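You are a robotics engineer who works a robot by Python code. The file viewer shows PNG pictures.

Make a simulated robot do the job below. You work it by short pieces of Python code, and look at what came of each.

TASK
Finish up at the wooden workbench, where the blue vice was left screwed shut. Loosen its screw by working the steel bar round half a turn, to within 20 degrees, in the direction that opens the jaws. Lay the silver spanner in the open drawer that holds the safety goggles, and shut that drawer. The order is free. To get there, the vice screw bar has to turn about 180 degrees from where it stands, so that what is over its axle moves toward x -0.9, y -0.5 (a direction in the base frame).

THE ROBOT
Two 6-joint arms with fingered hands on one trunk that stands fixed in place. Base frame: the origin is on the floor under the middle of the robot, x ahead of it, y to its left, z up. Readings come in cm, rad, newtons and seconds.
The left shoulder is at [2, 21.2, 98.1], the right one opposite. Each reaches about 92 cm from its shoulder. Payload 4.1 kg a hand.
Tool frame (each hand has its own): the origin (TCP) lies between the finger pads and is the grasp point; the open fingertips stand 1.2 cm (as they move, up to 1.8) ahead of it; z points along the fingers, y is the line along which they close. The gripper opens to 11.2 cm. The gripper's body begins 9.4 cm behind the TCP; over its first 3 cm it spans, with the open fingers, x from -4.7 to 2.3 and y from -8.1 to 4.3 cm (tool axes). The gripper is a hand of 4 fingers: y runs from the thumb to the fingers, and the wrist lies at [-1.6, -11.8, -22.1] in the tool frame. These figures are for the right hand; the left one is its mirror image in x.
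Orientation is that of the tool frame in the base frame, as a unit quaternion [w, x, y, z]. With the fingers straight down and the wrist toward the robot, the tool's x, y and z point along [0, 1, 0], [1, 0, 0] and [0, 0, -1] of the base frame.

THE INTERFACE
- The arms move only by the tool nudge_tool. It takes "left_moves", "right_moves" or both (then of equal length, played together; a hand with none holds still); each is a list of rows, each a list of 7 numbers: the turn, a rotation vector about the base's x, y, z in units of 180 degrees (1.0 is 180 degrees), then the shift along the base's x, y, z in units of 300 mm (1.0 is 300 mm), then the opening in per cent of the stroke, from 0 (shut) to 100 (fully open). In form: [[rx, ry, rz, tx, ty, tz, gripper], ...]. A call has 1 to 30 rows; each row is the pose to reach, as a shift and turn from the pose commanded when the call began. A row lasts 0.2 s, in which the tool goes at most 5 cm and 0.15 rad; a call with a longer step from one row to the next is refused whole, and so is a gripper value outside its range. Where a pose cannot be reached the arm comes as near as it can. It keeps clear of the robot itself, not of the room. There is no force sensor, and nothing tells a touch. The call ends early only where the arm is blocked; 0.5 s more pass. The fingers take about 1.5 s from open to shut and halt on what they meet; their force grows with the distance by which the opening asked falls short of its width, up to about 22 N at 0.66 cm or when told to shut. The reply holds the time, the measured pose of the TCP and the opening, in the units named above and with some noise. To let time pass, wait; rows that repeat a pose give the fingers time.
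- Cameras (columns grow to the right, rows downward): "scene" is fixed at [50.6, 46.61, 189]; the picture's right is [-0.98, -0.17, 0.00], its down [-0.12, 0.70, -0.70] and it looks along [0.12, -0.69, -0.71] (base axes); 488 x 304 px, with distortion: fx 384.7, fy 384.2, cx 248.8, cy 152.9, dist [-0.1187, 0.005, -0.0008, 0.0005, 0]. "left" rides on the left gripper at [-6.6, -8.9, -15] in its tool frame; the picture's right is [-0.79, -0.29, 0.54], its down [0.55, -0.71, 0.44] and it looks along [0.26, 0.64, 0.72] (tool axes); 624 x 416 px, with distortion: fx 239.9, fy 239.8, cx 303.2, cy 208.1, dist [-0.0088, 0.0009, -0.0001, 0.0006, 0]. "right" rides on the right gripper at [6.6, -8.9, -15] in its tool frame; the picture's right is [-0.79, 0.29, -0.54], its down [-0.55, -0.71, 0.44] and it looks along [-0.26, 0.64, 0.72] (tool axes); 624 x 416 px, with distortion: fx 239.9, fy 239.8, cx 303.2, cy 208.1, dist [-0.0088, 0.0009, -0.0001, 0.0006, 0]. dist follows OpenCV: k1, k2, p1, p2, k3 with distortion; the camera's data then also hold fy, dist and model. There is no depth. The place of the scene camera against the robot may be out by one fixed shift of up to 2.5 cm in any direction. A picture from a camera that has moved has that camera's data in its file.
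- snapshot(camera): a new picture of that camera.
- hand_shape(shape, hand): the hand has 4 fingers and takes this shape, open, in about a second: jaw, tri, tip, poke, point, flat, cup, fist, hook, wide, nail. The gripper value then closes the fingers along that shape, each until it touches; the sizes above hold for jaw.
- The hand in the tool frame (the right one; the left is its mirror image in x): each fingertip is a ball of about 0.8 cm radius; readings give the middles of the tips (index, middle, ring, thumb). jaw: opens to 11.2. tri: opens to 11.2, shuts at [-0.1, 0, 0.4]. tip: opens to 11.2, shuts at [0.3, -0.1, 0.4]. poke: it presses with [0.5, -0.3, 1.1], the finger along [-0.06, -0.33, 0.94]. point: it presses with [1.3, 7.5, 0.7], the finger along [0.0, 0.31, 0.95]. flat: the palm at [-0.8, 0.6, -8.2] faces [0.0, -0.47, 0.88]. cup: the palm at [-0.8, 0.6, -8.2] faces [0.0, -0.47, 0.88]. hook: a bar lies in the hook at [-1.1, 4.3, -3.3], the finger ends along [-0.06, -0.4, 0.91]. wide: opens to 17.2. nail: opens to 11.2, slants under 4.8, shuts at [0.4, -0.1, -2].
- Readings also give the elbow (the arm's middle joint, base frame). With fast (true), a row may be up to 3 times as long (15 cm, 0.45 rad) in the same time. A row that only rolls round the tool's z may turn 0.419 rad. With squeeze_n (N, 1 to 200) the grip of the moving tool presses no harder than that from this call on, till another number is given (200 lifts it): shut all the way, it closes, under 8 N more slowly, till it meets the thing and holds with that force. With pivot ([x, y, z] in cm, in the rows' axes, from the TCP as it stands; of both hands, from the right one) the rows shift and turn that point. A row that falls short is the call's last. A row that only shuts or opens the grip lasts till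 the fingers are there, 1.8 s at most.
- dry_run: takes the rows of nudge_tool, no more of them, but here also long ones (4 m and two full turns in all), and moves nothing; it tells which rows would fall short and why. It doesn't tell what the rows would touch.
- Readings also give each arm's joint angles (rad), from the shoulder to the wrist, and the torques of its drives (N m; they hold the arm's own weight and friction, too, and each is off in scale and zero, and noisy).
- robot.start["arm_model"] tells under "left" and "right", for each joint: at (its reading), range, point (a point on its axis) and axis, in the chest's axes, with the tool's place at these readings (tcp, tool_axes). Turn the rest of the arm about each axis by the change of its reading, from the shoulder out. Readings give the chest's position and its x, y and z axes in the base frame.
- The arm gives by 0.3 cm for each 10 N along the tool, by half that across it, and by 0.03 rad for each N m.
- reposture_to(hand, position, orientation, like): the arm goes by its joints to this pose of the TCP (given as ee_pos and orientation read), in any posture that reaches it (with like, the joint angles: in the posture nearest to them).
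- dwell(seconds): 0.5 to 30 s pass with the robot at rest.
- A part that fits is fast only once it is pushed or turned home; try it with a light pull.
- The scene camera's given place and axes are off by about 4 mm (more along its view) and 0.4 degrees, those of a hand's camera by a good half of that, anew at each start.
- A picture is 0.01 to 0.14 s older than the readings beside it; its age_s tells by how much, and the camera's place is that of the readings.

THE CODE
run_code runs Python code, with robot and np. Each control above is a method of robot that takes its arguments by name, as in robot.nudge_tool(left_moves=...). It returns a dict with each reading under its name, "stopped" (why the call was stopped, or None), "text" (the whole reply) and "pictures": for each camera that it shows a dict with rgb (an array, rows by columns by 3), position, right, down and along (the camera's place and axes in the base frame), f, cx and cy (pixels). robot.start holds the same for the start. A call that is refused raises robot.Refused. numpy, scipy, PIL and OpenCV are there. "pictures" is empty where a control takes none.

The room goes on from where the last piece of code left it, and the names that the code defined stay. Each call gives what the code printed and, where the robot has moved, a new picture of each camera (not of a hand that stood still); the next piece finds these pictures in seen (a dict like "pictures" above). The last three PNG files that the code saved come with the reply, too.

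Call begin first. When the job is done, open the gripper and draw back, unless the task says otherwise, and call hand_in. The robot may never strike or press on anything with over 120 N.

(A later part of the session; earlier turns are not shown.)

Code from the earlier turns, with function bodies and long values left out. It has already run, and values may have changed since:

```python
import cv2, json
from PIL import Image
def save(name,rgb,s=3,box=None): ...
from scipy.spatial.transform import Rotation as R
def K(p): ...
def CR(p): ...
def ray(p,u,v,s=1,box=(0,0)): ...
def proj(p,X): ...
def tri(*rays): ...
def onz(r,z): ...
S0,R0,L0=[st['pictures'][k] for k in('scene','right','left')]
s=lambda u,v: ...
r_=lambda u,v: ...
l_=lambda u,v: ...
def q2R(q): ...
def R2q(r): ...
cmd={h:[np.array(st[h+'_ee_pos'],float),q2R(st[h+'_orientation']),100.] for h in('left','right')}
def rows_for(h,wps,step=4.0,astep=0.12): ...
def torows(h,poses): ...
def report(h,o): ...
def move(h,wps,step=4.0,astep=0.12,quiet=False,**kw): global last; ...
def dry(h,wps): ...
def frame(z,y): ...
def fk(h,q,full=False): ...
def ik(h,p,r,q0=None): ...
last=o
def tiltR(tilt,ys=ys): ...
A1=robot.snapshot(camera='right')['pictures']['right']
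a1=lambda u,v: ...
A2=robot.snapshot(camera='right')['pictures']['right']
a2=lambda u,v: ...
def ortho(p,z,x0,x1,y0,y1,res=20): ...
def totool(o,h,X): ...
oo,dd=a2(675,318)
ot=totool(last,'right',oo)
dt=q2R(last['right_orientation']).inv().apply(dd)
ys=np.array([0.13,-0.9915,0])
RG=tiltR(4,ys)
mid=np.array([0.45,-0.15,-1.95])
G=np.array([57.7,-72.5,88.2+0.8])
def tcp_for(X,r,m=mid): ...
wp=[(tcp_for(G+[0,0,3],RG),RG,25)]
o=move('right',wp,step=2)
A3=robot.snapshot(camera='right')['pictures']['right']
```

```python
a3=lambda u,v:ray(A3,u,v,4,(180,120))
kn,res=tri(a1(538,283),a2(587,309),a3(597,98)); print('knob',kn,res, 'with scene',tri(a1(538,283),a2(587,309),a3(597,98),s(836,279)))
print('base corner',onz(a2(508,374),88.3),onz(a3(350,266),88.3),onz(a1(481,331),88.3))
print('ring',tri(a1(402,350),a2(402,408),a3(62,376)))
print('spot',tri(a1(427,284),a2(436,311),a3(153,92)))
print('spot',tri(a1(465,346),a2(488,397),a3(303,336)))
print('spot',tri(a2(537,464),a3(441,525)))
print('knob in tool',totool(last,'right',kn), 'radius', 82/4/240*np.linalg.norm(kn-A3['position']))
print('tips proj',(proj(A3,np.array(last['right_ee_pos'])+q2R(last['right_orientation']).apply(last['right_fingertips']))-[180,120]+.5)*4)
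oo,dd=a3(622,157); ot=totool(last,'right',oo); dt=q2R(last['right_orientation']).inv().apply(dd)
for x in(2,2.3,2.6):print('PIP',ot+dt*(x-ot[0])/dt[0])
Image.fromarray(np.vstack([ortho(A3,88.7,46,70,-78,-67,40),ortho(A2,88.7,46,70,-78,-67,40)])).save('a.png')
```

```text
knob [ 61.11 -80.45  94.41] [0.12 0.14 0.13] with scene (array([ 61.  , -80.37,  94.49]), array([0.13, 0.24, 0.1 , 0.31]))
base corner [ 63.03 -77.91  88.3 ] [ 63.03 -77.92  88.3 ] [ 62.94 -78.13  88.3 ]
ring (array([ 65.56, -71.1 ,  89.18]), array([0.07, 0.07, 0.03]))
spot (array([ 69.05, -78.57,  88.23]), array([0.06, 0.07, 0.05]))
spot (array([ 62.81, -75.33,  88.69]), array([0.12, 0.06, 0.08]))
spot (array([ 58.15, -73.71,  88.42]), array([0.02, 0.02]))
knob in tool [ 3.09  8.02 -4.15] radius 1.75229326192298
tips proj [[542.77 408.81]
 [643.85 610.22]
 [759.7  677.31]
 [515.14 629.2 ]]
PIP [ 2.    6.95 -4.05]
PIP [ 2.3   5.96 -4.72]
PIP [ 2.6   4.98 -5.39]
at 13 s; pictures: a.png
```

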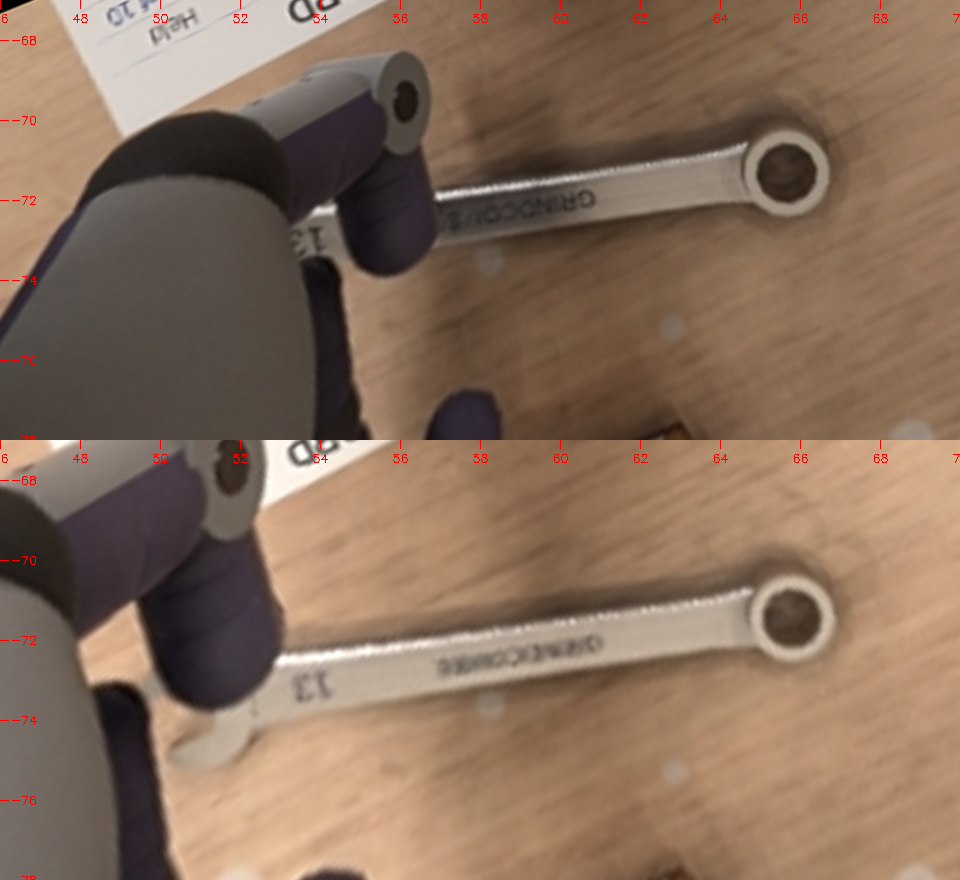

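```python
ys2=R.from_euler('z',-6,degrees=True).apply(ys); print(ys2)
RG=tiltR(7,ys2); mid=np.array([0.5,-0.08,-1.96])
G=np.array([57.55,-72.32,89.0])
for dz in(3,0,5):print(ik('right',tcp_for(G+[0,0,dz],RG),RG))
o=move('right',[(tcp_for(G+[0,0,3],RG),RG,25)],step=1,astep=0.05)
print('knob in tool',totool(last,'right',kn))
def tips(o,h='right'): return np.array(o[h+'_ee_pos'])+q2R(o[h+'_orientation']).apply(o[h+'_fingertips'])
for dz in (1.2,0.6):
    o=move('right',[(tcp_for(G+[0,0,dz],RG),RG,25)],step=1); print(tips(o)[[0,3]].ravel())
A4=robot.snapshot(camera='right')['pictures']['right']
save('a.png',A4['rgb'],4,(180,120,420,360))
```

```text
[ 0.03 -1.    0.  ]
(array([ 0.51,  0.9 ,  0.  ,  0.77, -0.94,  0.98,  1.4 ]), np.float64(1.4521378373781561e-12))
(array([ 0.53,  0.9 ,  0.  ,  0.86, -1.  ,  0.91,  1.49]), np.float64(4.206397670218829e-14))
(array([ 0.5 ,  0.91,  0.  ,  0.68, -0.91,  1.04,  1.33]), np.float64(1.0909417025423533e-12))
right t 13.9 pos [ 57.3  -72.7   90.08] err [-0.04 -0.22  0.07] aerr [0.25 0.12 0.04] gap 2.73 stopped None
   q [0.508, 0.913, 0.0, 0.726, -0.925, 1.005, 1.374] tau [-5.92, -24.85, 0.22, -6.81, -1.3, -0.19, 0.07] elbow [29.79, -42.46, 111.56]
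knob in tool [ 4.11  7.83 -3.9 ]
right t 14.6 pos [ 57.26 -72.51  88.37] err [-0.08 -0.03  0.16] aerr [0.25 0.12 0.04] gap 2.73 stopped None
   q [0.52, 0.909, 0.0, 0.792, -0.956, 0.958, 1.428] tau [-5.72, -25.13, 0.21, -6.4, -1.34, -0.29, 0.1] elbow [29.44, -42.88, 111.45]
[ 57.98 -74.58  90.36  57.12 -70.33  90.4 ]
right t 15.1 pos [ 57.23 -72.51  87.67] err [-0.11 -0.03  0.06] aerr [0.25 0.12 0.04] gap 2.73 stopped None
   q [0.524, 0.911, 0.0, 0.813, -0.969, 0.942, 1.447] tau [-5.59, -25.1, 0.1, -6.51, -1.27, -0.31, 0.09] elbow [29.36, -42.9, 111.49]
[ 57.95 -74.58  89.66  57.09 -70.33  89.7 ]
at 15 s; pictures: scene, right, a.png
```

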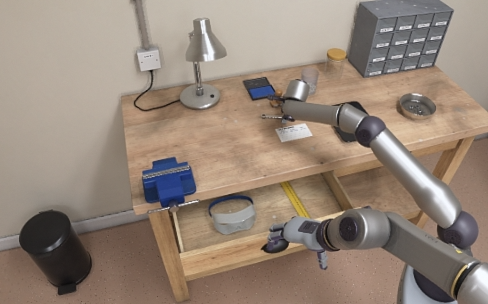

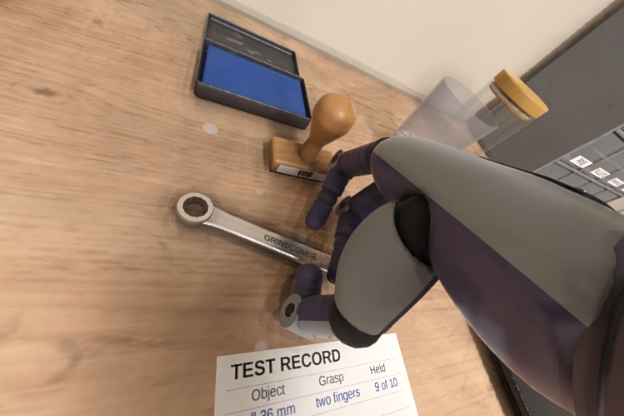

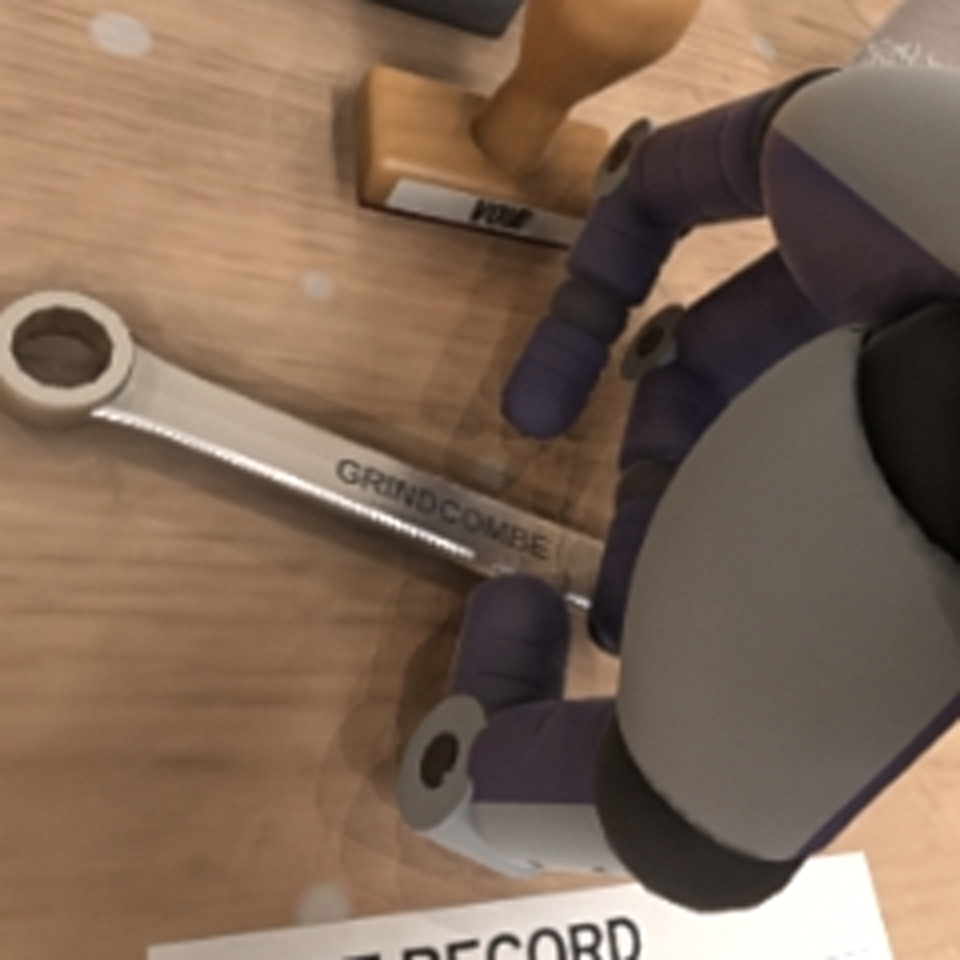

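```python
tau0=np.array(last['right_joint torques'])
for dz in (0.35,0.15,-0.05,-0.25,-0.45):
    o=move('right',[(tcp_for(G+[0,0,dz],RG),RG,25)],step=1); print(dz,tips(o)[[0,3]].ravel(),o['right_fingertips'])
    if o['right_joint torques'][1]-tau0[1]>1.5: print('contact');break
A5=robot.snapshot(camera='right')['pictures']['right']
save('a.png',A5['rgb'],4,(180,120,420,360))
```

```text
right t 15.6 pos [ 57.46 -72.63  87.28] err [ 0.12 -0.15 -0.08] aerr [0.25 0.12 0.04] gap 2.73 stopped None
   q [0.525, 0.911, 0.0, 0.82, -0.974, 0.935, 1.454] tau [-5.5, -25.01, 0.24, -6.38, -1.32, -0.27, 0.11] elbow [29.44, -42.8, 110.97]
0.35 [ 58.18 -74.7   89.27  57.32 -70.45  89.31] [[0.9, 2.08, -1.91], [-1.13, -1.55, -3.53], [-2.75, -2.08, -4.5], [0.16, -2.19, -2.02]]
right t 16.1 pos [ 57.44 -72.53  87.14] err [ 0.1  -0.05 -0.02] aerr [0.25 0.12 0.04] gap 2.73 stopped None
   q [0.527, 0.913, 0.0, 0.827, -0.976, 0.932, 1.459] tau [-5.57, -24.72, 0.22, -6.42, -1.31, -0.26, 0.09] elbow [29.4, -42.98, 111.31]
0.15 [ 58.16 -74.6   89.13  57.3  -70.35  89.17] [[0.9, 2.08, -1.91], [-1.13, -1.55, -3.53], [-2.75, -2.08, -4.5], [0.16, -2.19, -2.02]]
right t 16.7 pos [ 57.22 -72.61  86.99] err [-0.12 -0.13  0.03] aerr [ 0.26  0.12 -0.08] gap 2.73 stopped None
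   q [0.527, 0.913, 0.0, 0.833, -0.981, 0.927, 1.464] tau [-5.54, -25.03, 0.3, -6.42, -1.27, -0.27, 0.07] elbow [29.4, -42.98, 111.31]
-0.05 [ 57.94 -74.68  88.98  57.08 -70.43  89.02] [[0.9, 2.08, -1.91], [-1.13, -1.55, -3.53], [-2.75, -2.08, -4.5], [0.16, -2.19, -2.02]]
right t 17.1 pos [ 57.34 -72.52  86.86] err [-0.   -0.04  0.1 ] aerr [0.25 0.12 0.04] gap 2.75 stopped None
   q [0.529, 0.911, 0.0, 0.838, -0.984, 0.923, 1.47] tau [-4.65, -23.29, 0.3, -5.32, -0.98, -0.08, 0.04] elbow [29.34, -42.8, 111.29]
-0.25 [ 58.06 -74.59  88.85  57.14 -70.25  88.96] [[0.9, 2.08, -1.91], [-1.13, -1.55, -3.53], [-2.75, -2.08, -4.5], [0.11, -2.28, -2.09]]
contact
at 17 s; pictures: scene, right, a.png
```

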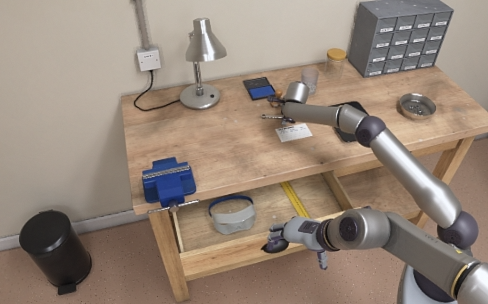

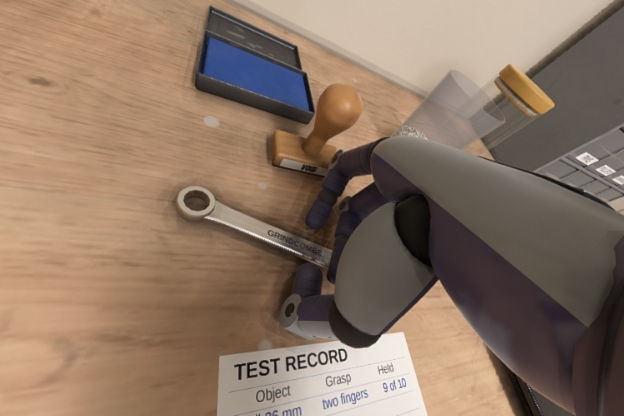

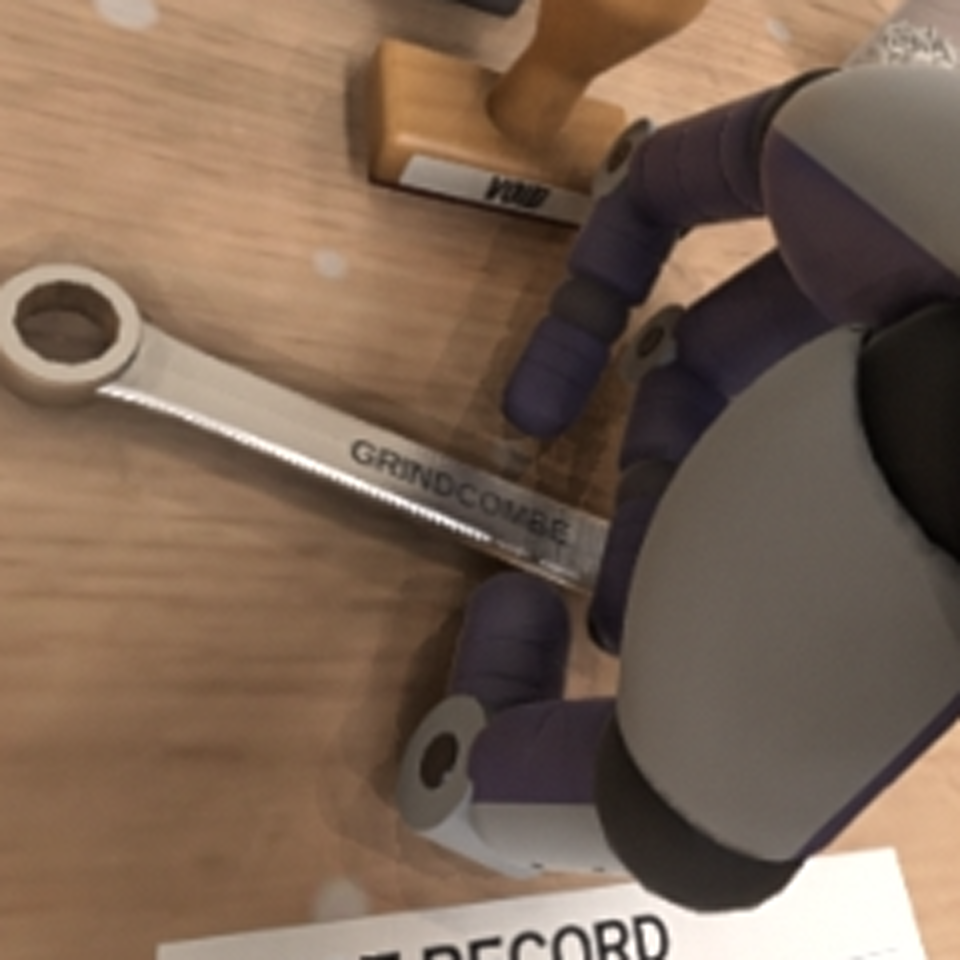

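```python
o=move('right',[(None,None,0)],squeeze_n=5); print(o['right_fingertips'])
A6=robot.snapshot(camera='right')['pictures']['right']
save('a.png',A6['rgb'],4,(160,120,400,360))
p=cmd['right'][0].copy()
o=move('right',[(p+[0,0,1.6],None,0)],step=0.8); print(o['right_fingertips'])
A7=robot.snapshot(camera='right')['pictures']['right']
save('b.png',A7['rgb'],4,(160,120,400,360))
```

```text
right t 17.8 pos [ 57.33 -72.49  86.84] err [-0.01 -0.01  0.08] aerr [ 0.26  0.12 -0.08] gap 1.7 stopped None
   q [0.529, 0.911, 0.0, 0.838, -0.983, 0.923, 1.47] tau [-4.89, -22.85, 0.12, -5.85, -1.04, -0.05, 0.03] elbow [29.34, -42.8, 111.29]
[[0.79, 1.35, -1.86], [-1.13, -1.55, -3.53], [-2.75, -2.08, -4.5], [0.14, -1.82, -2.05]]
right t 18.7 pos [ 57.44 -72.53  88.35] err [ 0.1  -0.05 -0.01] aerr [ 0.26  0.12 -0.08] gap 0.53 stopped None
   q [0.518, 0.906, 0.0, 0.799, -0.958, 0.956, 1.431] tau [-5.83, -24.29, 0.28, -6.7, -1.33, -0.23, 0.07] elbow [29.38, -42.73, 111.51]
[[0.7, 0.6, -2.09], [-1.12, -1.81, -4.03], [-2.73, -2.36, -5.21], [0.11, -1.2, -2.12]]
at 19 s; pictures: scene, right, a.png, b.png
```

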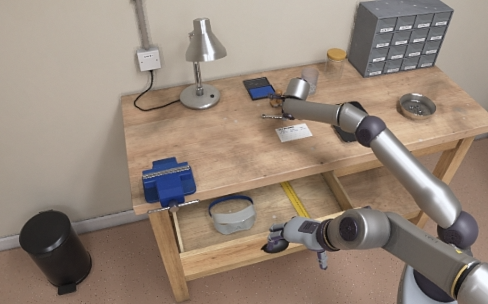

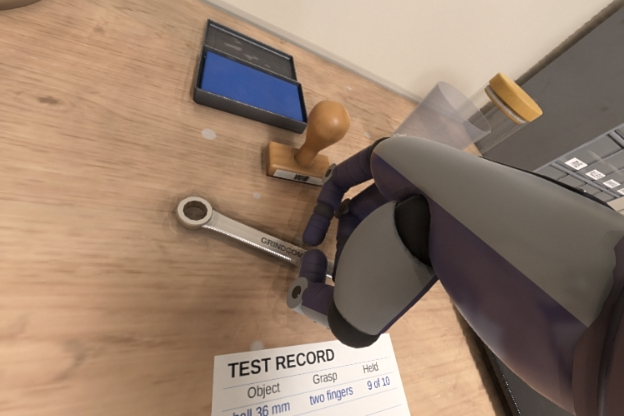

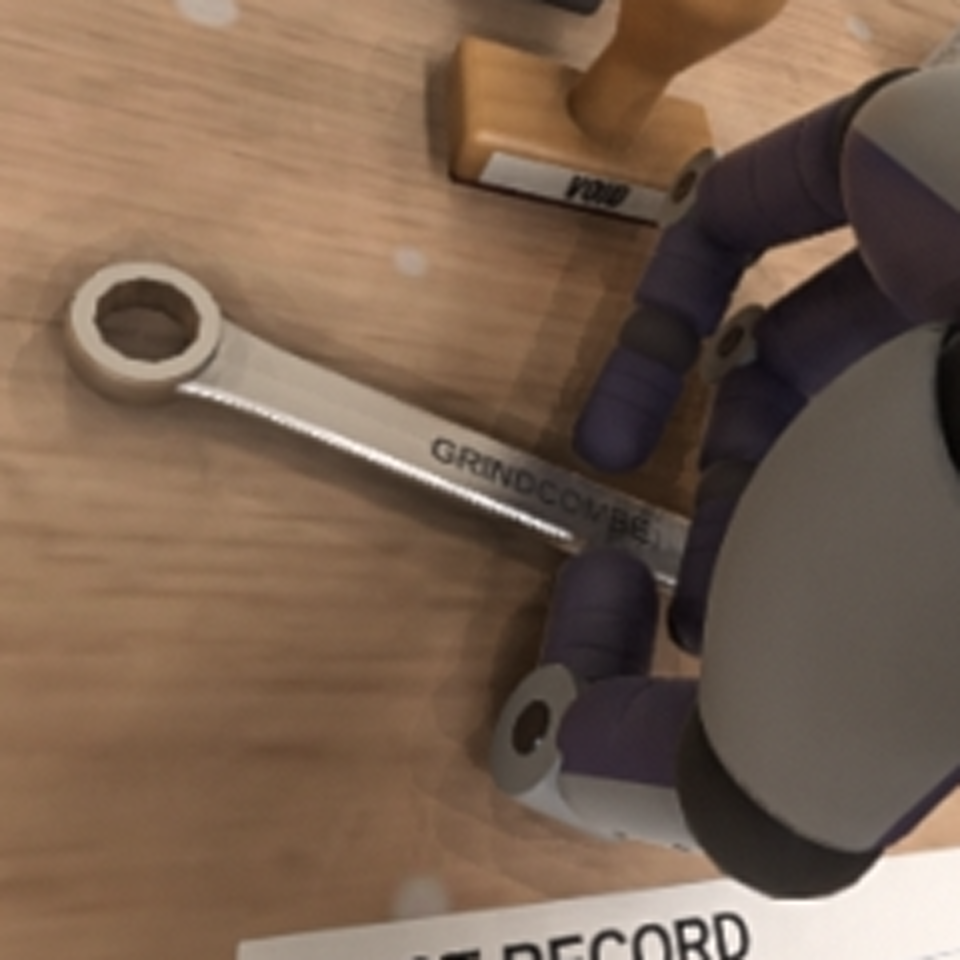

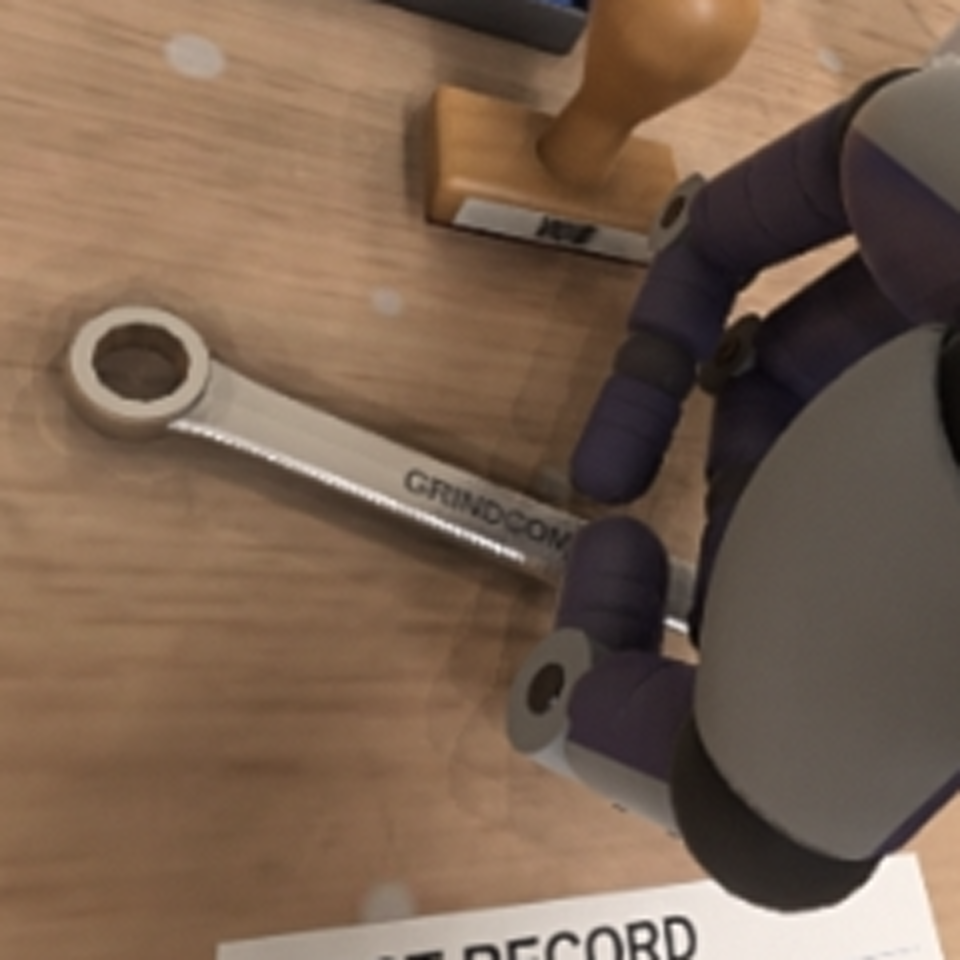

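```python
o=move('right',[(None,None,23)]); print(o['right_fingertips'])
o=move('right',[(None,None,23)]*2); print(o['right_fingertips'])
o=move('right',[(tcp_for(G+[0,0,0.3],RG),RG,23)],step=0.6)
o=move('right',[(tcp_for(G+[0,0,-0.3],RG),RG,23)],step=0.3); print(o['right_fingertips'])
o=move('right',[(None,None,0)],squeeze_n=5); print(o['right_fingertips'])
for i in range(2):
    o=move('right',[(None,None,0)]*3); print(o['right_fingertips'])
A6=robot.snapshot(camera='right')['pictures']['right']
save('a.png',A6['rgb'],4,(160,120,400,360))
```

```text
right t 19.5 pos [ 57.44 -72.53  88.33] err [ 0.1  -0.05 -0.03] aerr [0.25 0.12 0.04] gap 2.53 stopped None
   q [0.518, 0.908, 0.0, 0.799, -0.958, 0.956, 1.431] tau [-5.65, -24.95, 0.14, -6.52, -1.24, -0.23, 0.07] elbow [29.38, -42.73, 111.51]
[[0.87, 2.03, -1.82], [-1.04, -1.59, -3.45], [-2.71, -2.12, -4.47], [0.04, -2.14, -2.06]]
right t 20.0 pos [ 57.44 -72.54  88.34] err [ 0.1  -0.06 -0.02] aerr [0.25 0.12 0.04] gap 2.61 stopped None
   q [0.518, 0.908, 0.0, 0.799, -0.958, 0.956, 1.431] tau [-5.84, -24.74, 0.29, -6.63, -1.27, -0.23, 0.05] elbow [29.38, -42.73, 111.51]
[[0.87, 2.03, -1.82], [-1.04, -1.59, -3.45], [-2.71, -2.12, -4.47], [0.09, -2.15, -2.06]]
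right t 20.8 pos [ 57.38 -72.65  87.29] err [ 0.04 -0.17 -0.02] aerr [0.25 0.12 0.04] gap 2.61 stopped None
   q [0.525, 0.915, 0.0, 0.815, -0.972, 0.937, 1.45] tau [-5.59, -24.84, 0.26, -6.74, -1.19, -0.17, 0.02] elbow [29.17, -43.04, 111.33]
right t 21.5 pos [ 57.4  -72.64  86.79] err [ 0.06 -0.16  0.08] aerr [0.25 0.12 0.04] gap 2.59 stopped None
   q [0.529, 0.915, 0.0, 0.834, -0.983, 0.925, 1.468] tau [-4.81, -23.23, 0.25, -6.18, -1.04, -0.16, 0.0] elbow [29.57, -42.78, 111.13]
[[0.8, 1.92, -2.04], [-1.04, -1.59, -3.45], [-2.71, -2.12, -4.47], [0.15, -2.2, -2.11]]
right t 22.2 pos [ 57.4  -72.63  86.77] err [ 0.06 -0.15  0.06] aerr [ 0.26  0.12 -0.08] gap 1.54 stopped None
   q [0.529, 0.915, 0.0, 0.833, -0.981, 0.925, 1.466] tau [-4.8, -22.85, 0.28, -5.9, -1.03, -0.05, 0.01] elbow [29.57, -42.78, 111.13]
[[0.81, 1.16, -1.95], [-1.04, -1.59, -3.45], [-2.71, -2.12, -4.47], [0.1, -1.68, -2.06]]
right t 23.3 pos [ 57.4  -72.6   86.79] err [ 0.06 -0.12  0.08] aerr [ 0.03  0.   -0.09] gap 0.94 stopped None
   q [0.529, 0.911, 0.0, 0.841, -0.984, 0.922, 1.473] tau [-4.68, -22.61, 0.25, -5.3, -0.98, -0.03, 0.04] elbow [29.23, -43.04, 111.47]
[[0.79, 0.95, -2.1], [-1.1, -2.01, -4.49], [-2.73, -2.32, -5.59], [0.08, -1.32, -2.06]]
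right t 24.0 pos [ 57.4  -72.61  86.81] err [ 0.06 -0.13  0.1 ] aerr [ 0.03  0.   -0.09] gap 0.89 stopped None
   q [0.529, 0.911, 0.0, 0.841, -0.986, 0.922, 1.473] tau [-4.55, -22.28, 0.3, -5.23, -0.87, -0.04, 0.01] elbow [29.23, -43.04, 111.47]
[[0.79, 0.95, -2.1], [-1.06, -1.99, -5.12], [-2.79, -2.34, -6.13], [0.08, -1.32, -2.06]]
at 24 s; pictures: scene, right, a.png
```

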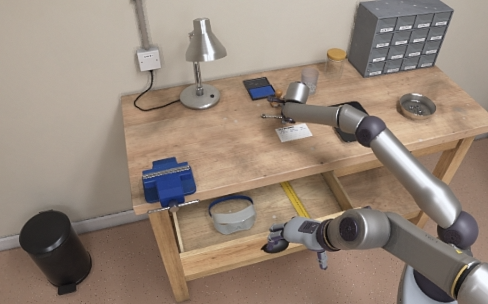

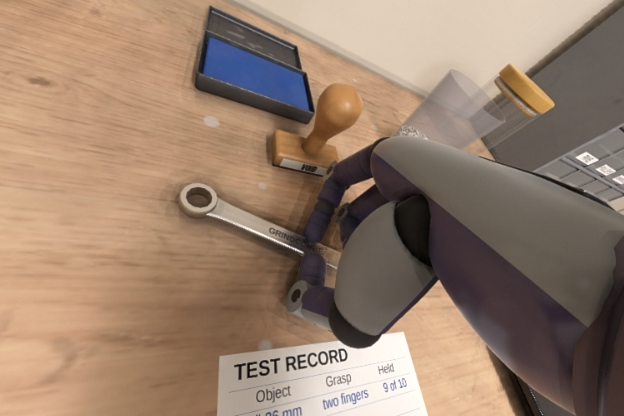

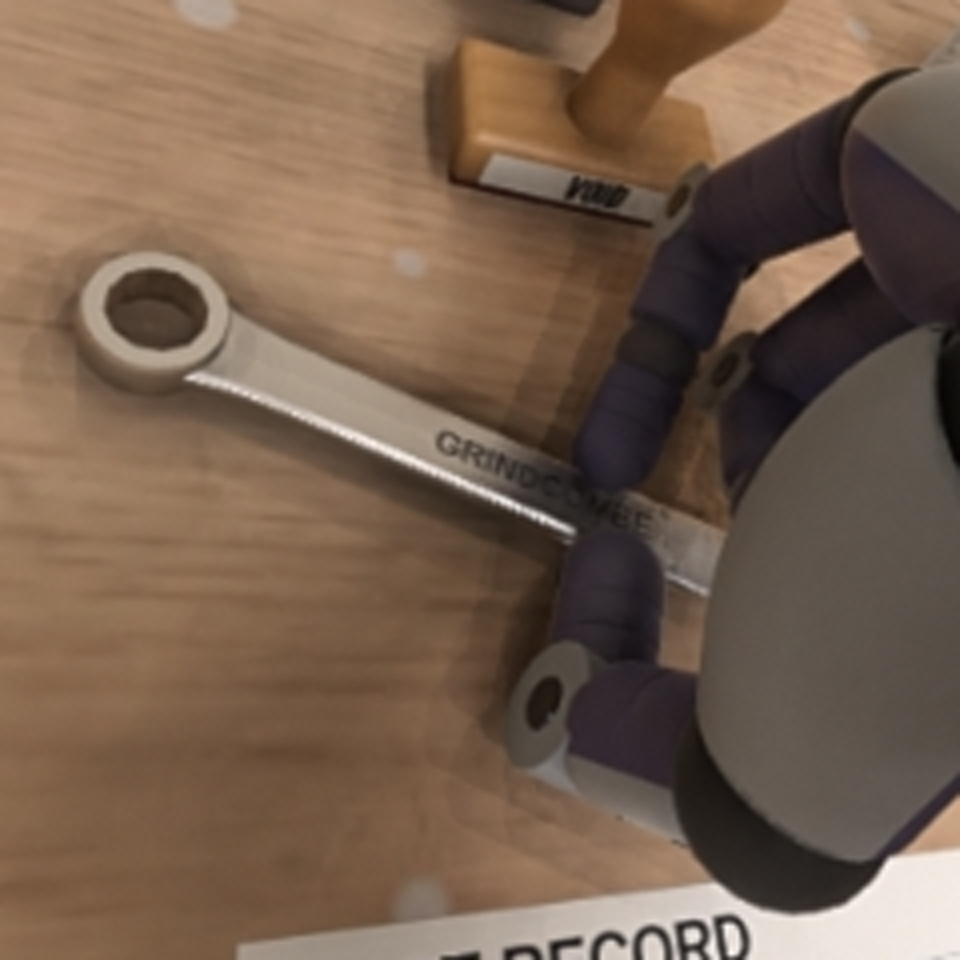

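```python
p=cmd['right'][0].copy()
o=move('right',[(p+[0,0,1.6],None,0)],step=0.4); print(o['right_fingertips'])
A7=robot.snapshot(camera='right')['pictures']['right']
save('b.png',A7['rgb'],4,(160,120,400,360))
```

```text
right t 25.2 pos [ 57.3  -72.54  88.26] err [-0.04 -0.06 -0.05] aerr [ 0.37  0.24 -0.07] gap 0.61 stopped None
   q [0.518, 0.908, 0.0, 0.798, -0.958, 0.956, 1.429] tau [-5.94, -24.89, 0.23, -6.9, -1.34, -0.27, 0.05] elbow [29.46, -42.79, 111.38]
[[0.77, 0.88, -1.71], [-1.12, -1.97, -5.2], [-2.79, -2.34, -6.13], [0.13, -1.3, -2.05]]
at 25 s; pictures: scene, right, b.png
```

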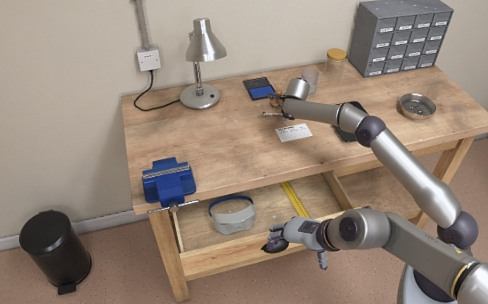

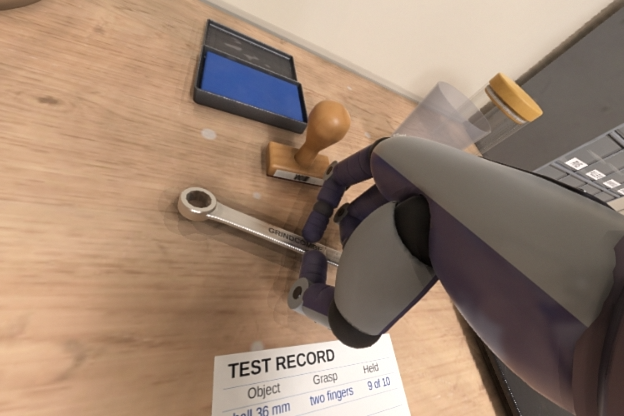

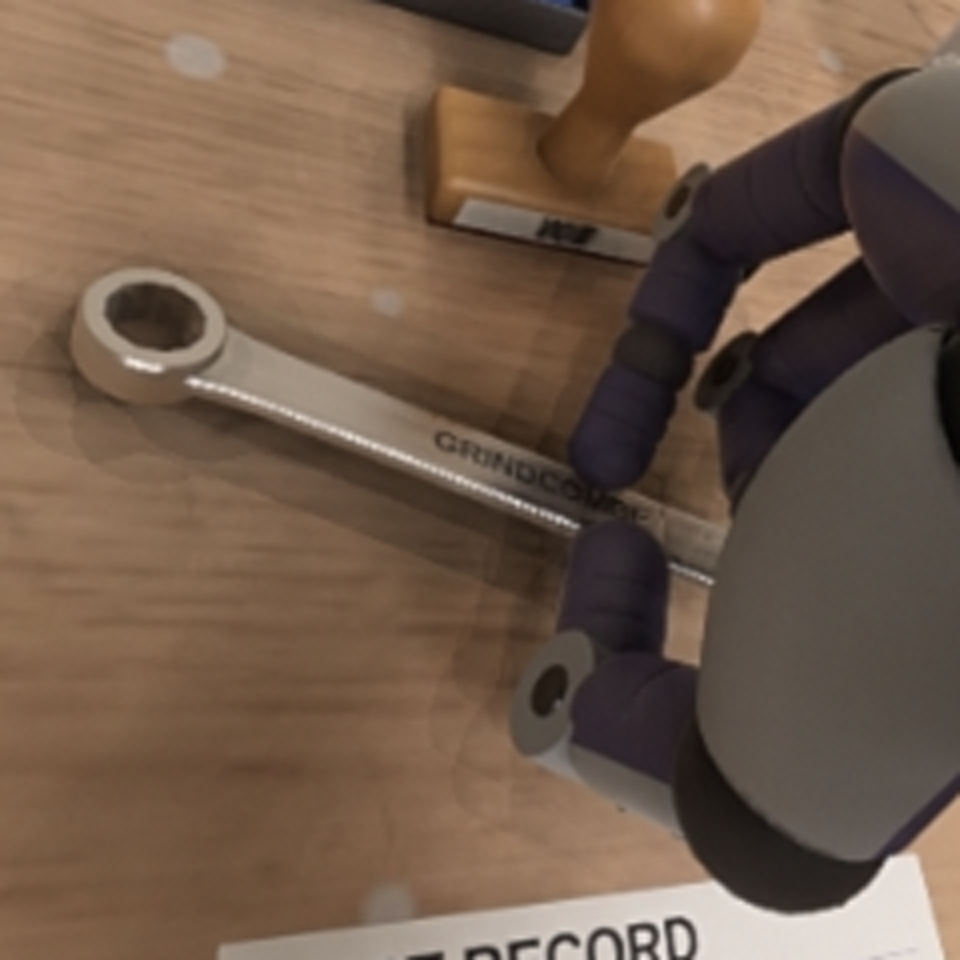

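```python
o=robot.dwell(seconds=2); last=o; print(o['right_finger_gap'],o['right_fingertips'])
A8=robot.snapshot(camera='right')['pictures']['right']
save('b.png',A8['rgb'],4,(160,120,400,360))
# bench edge lines
def plane(r1,r2):
    nn=np.cross(r1[1],r2[1]); nn/=np.linalg.norm(nn); return nn,nn@r1[0]
def line3(*pl):
    N=np.array([p[0] for p in pl]); d=np.array([p[1] for p in pl])
    u,sv,vt=np.linalg.svd(N); dirn=vt[-1]
    X=np.linalg.lstsq(np.vstack([N,dirn]),np.r_[d,dirn@[60,-30,85]],rcond=None)[0]; return X,dirn
print('edge pts R',onz(r_(240,140),88.15),onz(r_(530,790),88.15))
print('edge pts L',onz(l_(650,213),88.15),onz(l_(1230,38),88.15))
print('edge pts S',onz(s(402,622),88.15),onz(s(1400,388),88.15))
save('a.png',R0['rgb'],4,(0,40,260,416))
save('c.png',L0['rgb'],4,(280,40,624,240))
```

```text
0.55 [[0.8, 0.95, -1.89], [-1.12, -1.97, -5.2], [-2.79, -2.34, -6.13], [0.13, -1.29, -1.97]]
edge pts R [ 83.23 -26.61  88.15] [ 28.79 -55.25  88.15]
edge pts L [ 80.76 -29.49  88.15] [ 41.61 -49.02  88.15]
edge pts S [100.4  -19.7   88.15] [-17.35 -79.32  88.15]
at 27 s; pictures: scene, b.png, a.png, c.png
```

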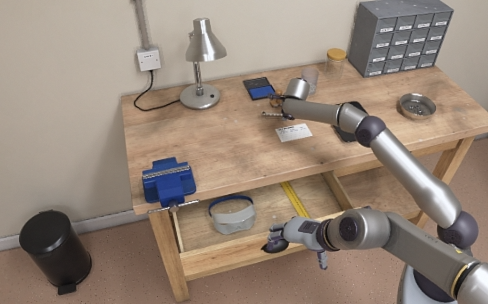

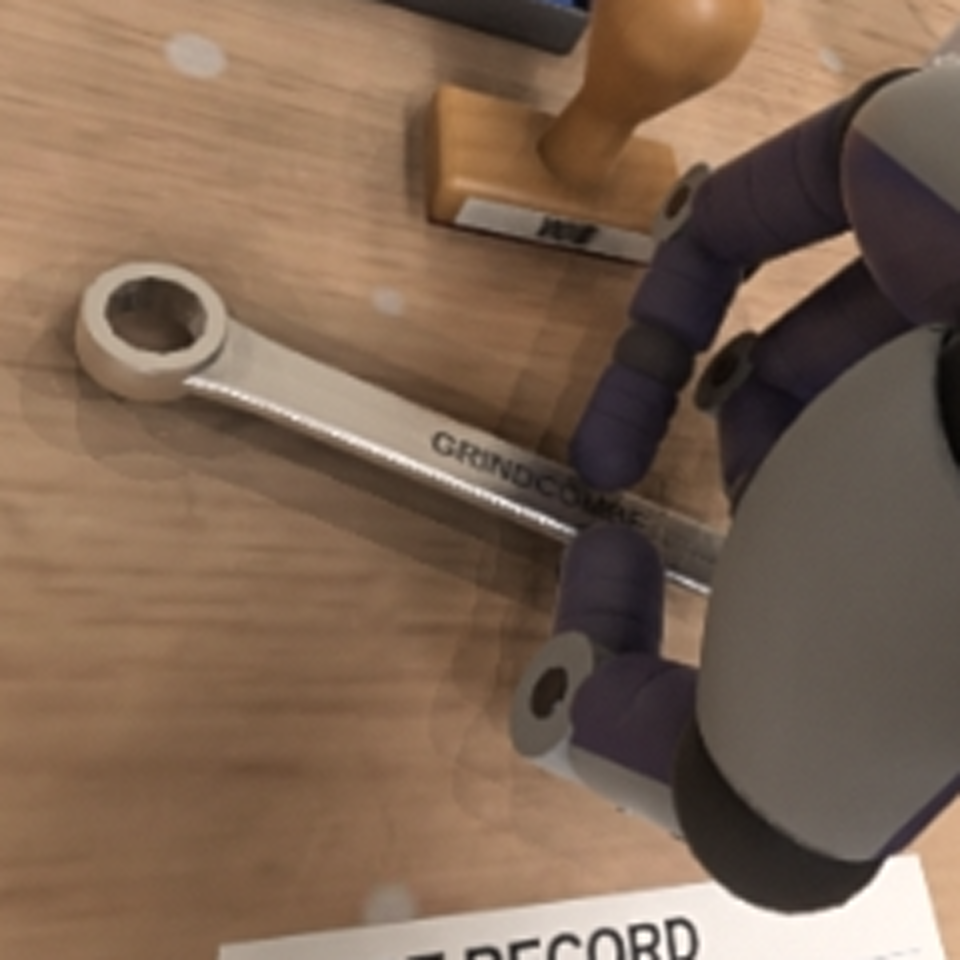

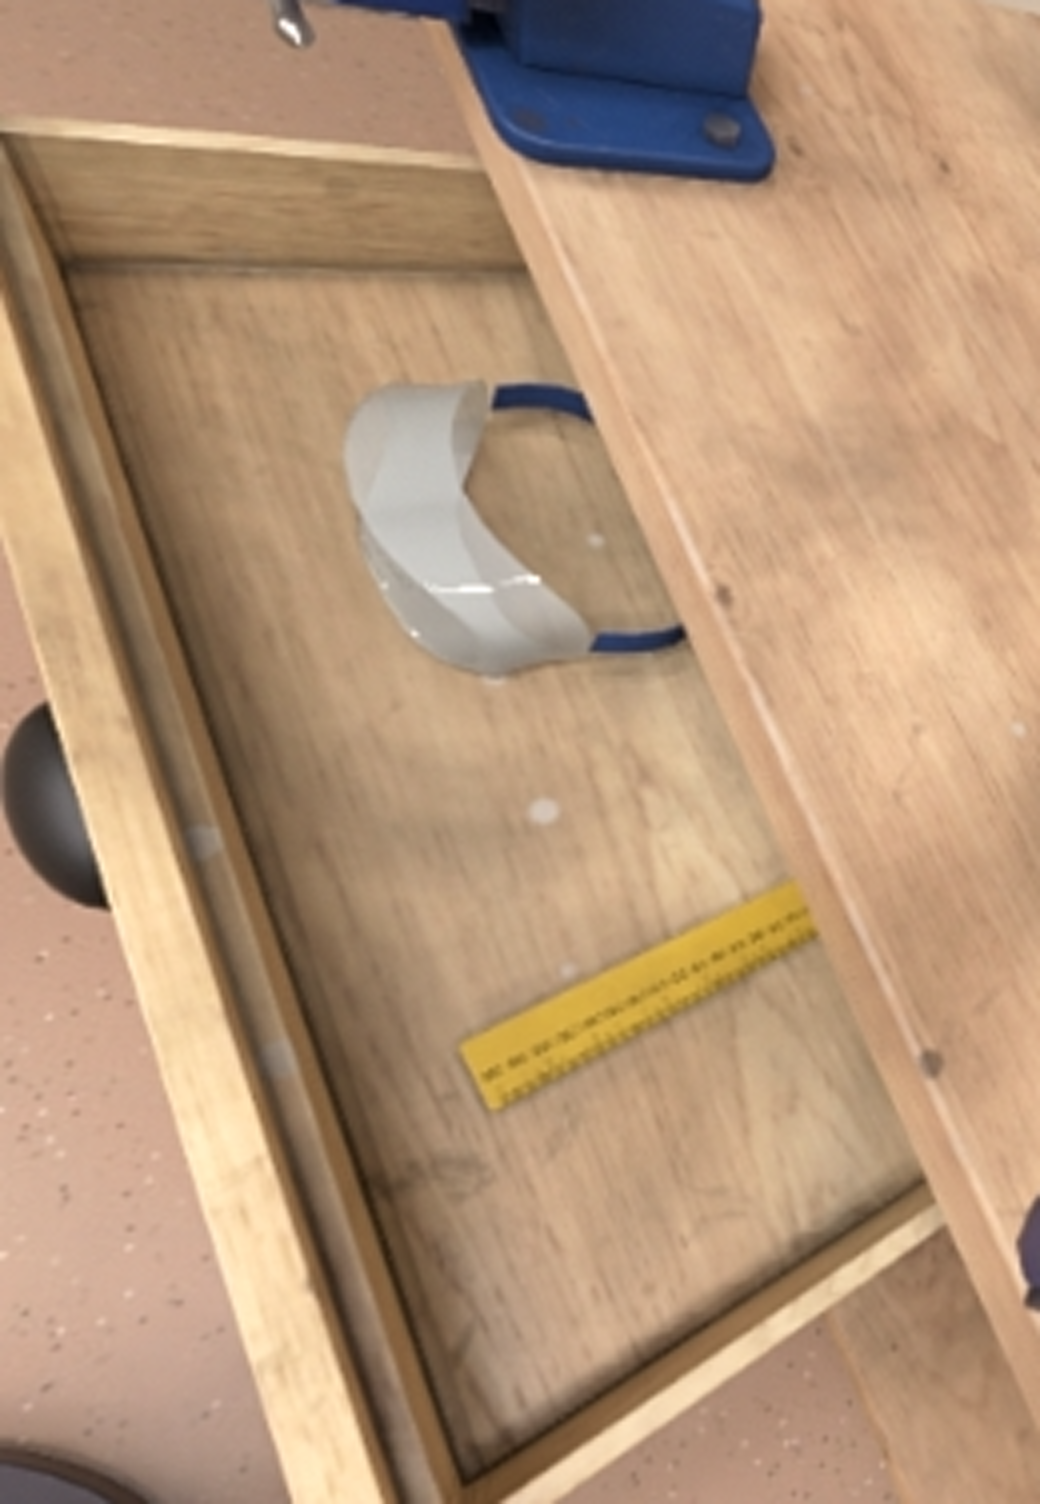

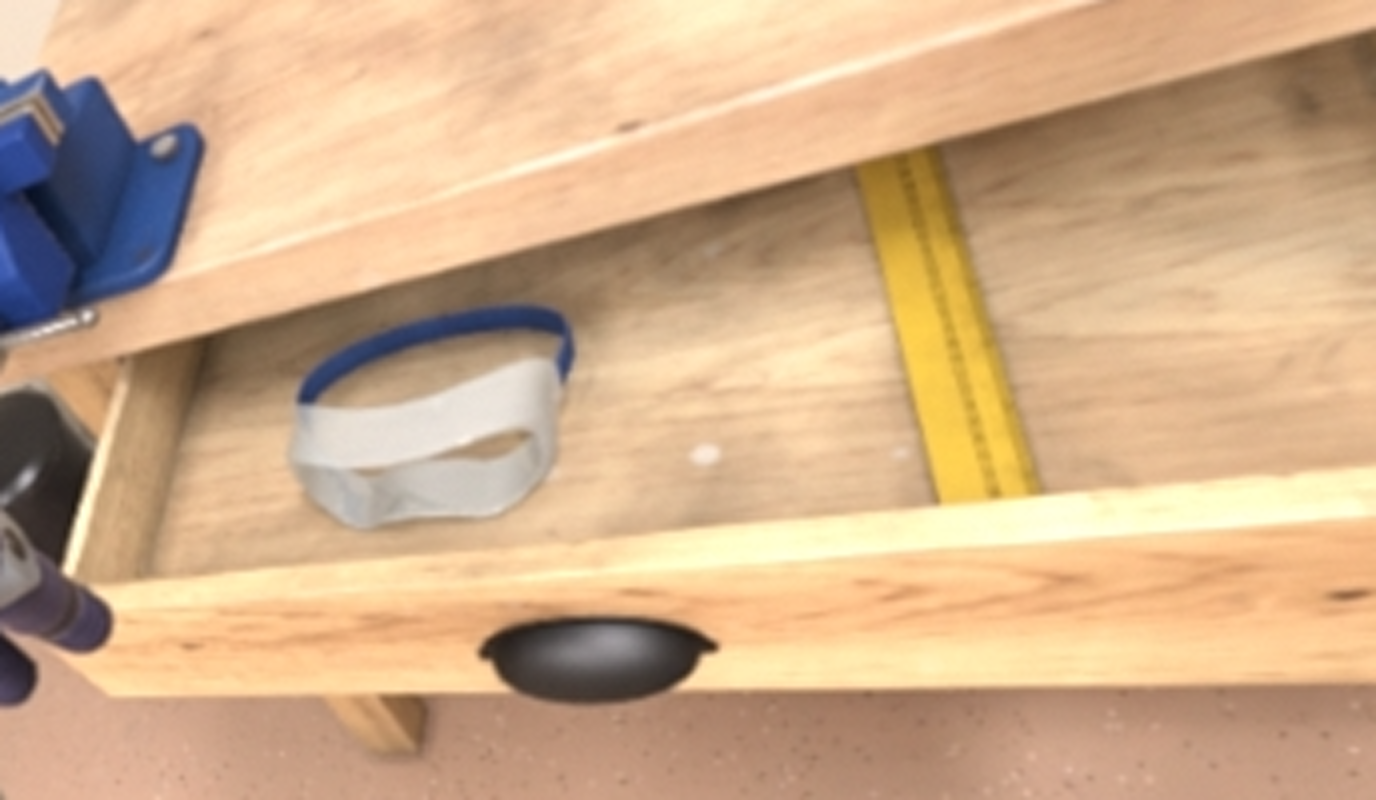

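```python
E=np.array([117.75,59.62,0]);E/=np.linalg.norm(E); N=np.array([-E[1],E[0],0]); Z=np.array([0,0,1.]); print(E,N)
B=np.array([E,N,Z])
b=lambda X:B@np.array(X,float)
w=lambda e,n,z:B.T@np.array([e,n,z],float)
r4=lambda u,v:ray(R0,u,v,4,(0,40)); l4=lambda u,v:ray(L0,u,v,4,(280,40))
print('bench edge',b([83.23,-26.61,88.15]),b([28.79,-55.25,88.15]),b([80.76,-29.49,88.15]),b([41.61,-49.02,88.15]))
for nm,pl in dict(front_outer_top=(plane(r4(0,545),r4(290,1500)),plane(l4(120,615),l4(1370,520))),front_inner_top=(plane(r4(0,245),r4(385,1500)),plane(l4(110,587),l4(1370,467)))).items():
    X,d=line3(*pl); print(nm,b(X),b(d))
for nm,uv in dict(fl=(68,262),fr=(465,1480),rul1=(460,1048),rul2=(495,1110),rul3=(800,880),rul4=(817,935),gog_r=(500,675),spot=(542,811),right=(925,1180)).items():
    print(nm,b(onz(r4(*uv),72.25)))
print('gog front',b(onz(l4(360,528),72.3)),b(onz(l4(500,515),72.3)))
print('handle',b(tri(r4(50,800),l4(597,645),s(828,738))[0]))
print('hub',b([85.35,-18.36,92.94]),b([78.11,-21.93,92.91]),b([92.92,-15.35,92.61]))
print('spanner',b(G),'shoulders',b([2,-21.2,98.1]),b([2,21.2,98.1]),'left hand',b(cmd['left'][0]))
```

```text
[0.89 0.45 0.  ] [-0.45  0.89  0.  ]
bench edge [ 62.23 -61.34  88.15] [  0.73 -62.3   88.15] [ 58.73 -62.79  88.15] [ 14.98 -62.53  88.15]
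front_outer_top [ 39.83 -42.79  82.53] [1.   0.01 0.  ]
front_inner_top [ 39.9  -44.82  82.34] [ 1.    0.01 -0.  ]
fl [ 67.88 -45.69  72.25]
fr [  8.35 -46.24  72.25]
rul1 [ 24.06 -50.27  72.25]
rul2 [ 20.92 -50.7   72.25]
rul3 [ 25.65 -66.13  72.25]
rul4 [ 22.46 -65.82  72.25]
gog_r [ 41.36 -56.5   72.25]
spot [ 33.62 -56.15  72.25]
right [  8.43 -66.    72.25]
gog front [ 51.99 -53.89  72.3 ] [ 43.56 -53.74  72.3 ]
handle [ 37.73 -41.99  77.38]
hub [ 67.85 -54.93  92.94] [ 59.78 -54.85  92.91] [ 75.97 -55.67  92.61]
spanner [ 18.68 -90.52  89.  ] shoulders [ -7.79 -19.82  98.1 ] [11.36 18.01 98.1 ] left hand [ 40.31 -22.77 106.02]
at 27 s; pictures: none, as the robot has not moved
```

```python
def orthob(p,z,e0,e1,n0,n1,res=20):
    # image: right = -e, down = +n (as seen from the front)
    X,Y=np.meshgrid(np.arange(e1,e0,-1/res),np.arange(n0,n1,1/res))
    uv=proj(p,np.c_[X.ravel(),Y.ravel(),np.full(X.size,z)]@B).astype(np.float32).reshape(*X.shape,2)
    im=cv2.remap(np.ascontiguousarray(p['rgb']),uv[...,0],uv[...,1],cv2.INTER_CUBIC)
    for x in range(int(np.ceil(e0)),int(e1)+1):
        if x%5==0: cv2.line(im,(int((e1-x)*res),0),(int((e1-x)*res),8),(255,0,0),1); cv2.putText(im,str(x),(int((e1-x)*res)-8,22),0,0.4,(255,0,0),1)
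    for y in range(int(np.ceil(n0)),int(n1)+1):
        if y%5==0: cv2.line(im,(0,int((y-n0)*res)),(8,int((y-n0)*res)),(255,0,0),1); cv2.putText(im,str(y),(10,int((y-n0)*res)+4),0,0.4,(255,0,0),1)
    return im
Image.fromarray(np.vstack([orthob(p,72.3,5,70,-72,-42,15) for p in(R0,L0,S0)])).save('a.png')
a=np.radians(24); yP=E*np.sin(a)-N*np.cos(a); RP=tiltR(7,yP); mid=np.array([0.46,-0.17,-1.93])
for X in (w(33,-70,91),w(35,-54,91),w(35,-54.5,73.2)): print(ik('right',tcp_for(X,RP),RP))
p=cmd['right'][0].copy()
o=move('right',[(p+[0,0,0.6],None,0),(p+[0,5,0.8],None,0),(tcp_for(w(33,-70,91),RP),RP,0)],step=1.2,astep=0.05); print(o['right_fingertips'])
```

```text
(array([ 0.32,  0.54,  0.  ,  1.73, -1.42,  0.37,  1.54]), np.float64(2.7736043563032595e-14))
(array([ 0.1 ,  0.41,  0.  ,  2.15, -1.83,  0.55,  2.19]), np.float64(3.0160025877045264e-14))
(array([ 0.33,  0.79,  0.  ,  2.11, -2.54,  0.68,  2.77]), np.float64(5.93115037751123e-14))
right t 32.3 pos [ 61.03 -47.98  88.99] err [-0.02 -0.18 -0.02] aerr [ 0.09  0.06 -0.29] gap 0.55 stopped None
   q [0.321, 0.541, 0.0, 1.721, -1.4, 0.38, 1.524] tau [-5.09, -19.5, 0.26, -6.7, -0.58, -0.19, 0.04] elbow [23.09, -37.87, 123.91]
[[0.8, 0.95, -1.89], [-1.12, -1.97, -5.2], [-2.79, -2.34, -6.13], [0.13, -1.29, -1.97]]
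at 32 s; pictures: scene, right, a.png
```

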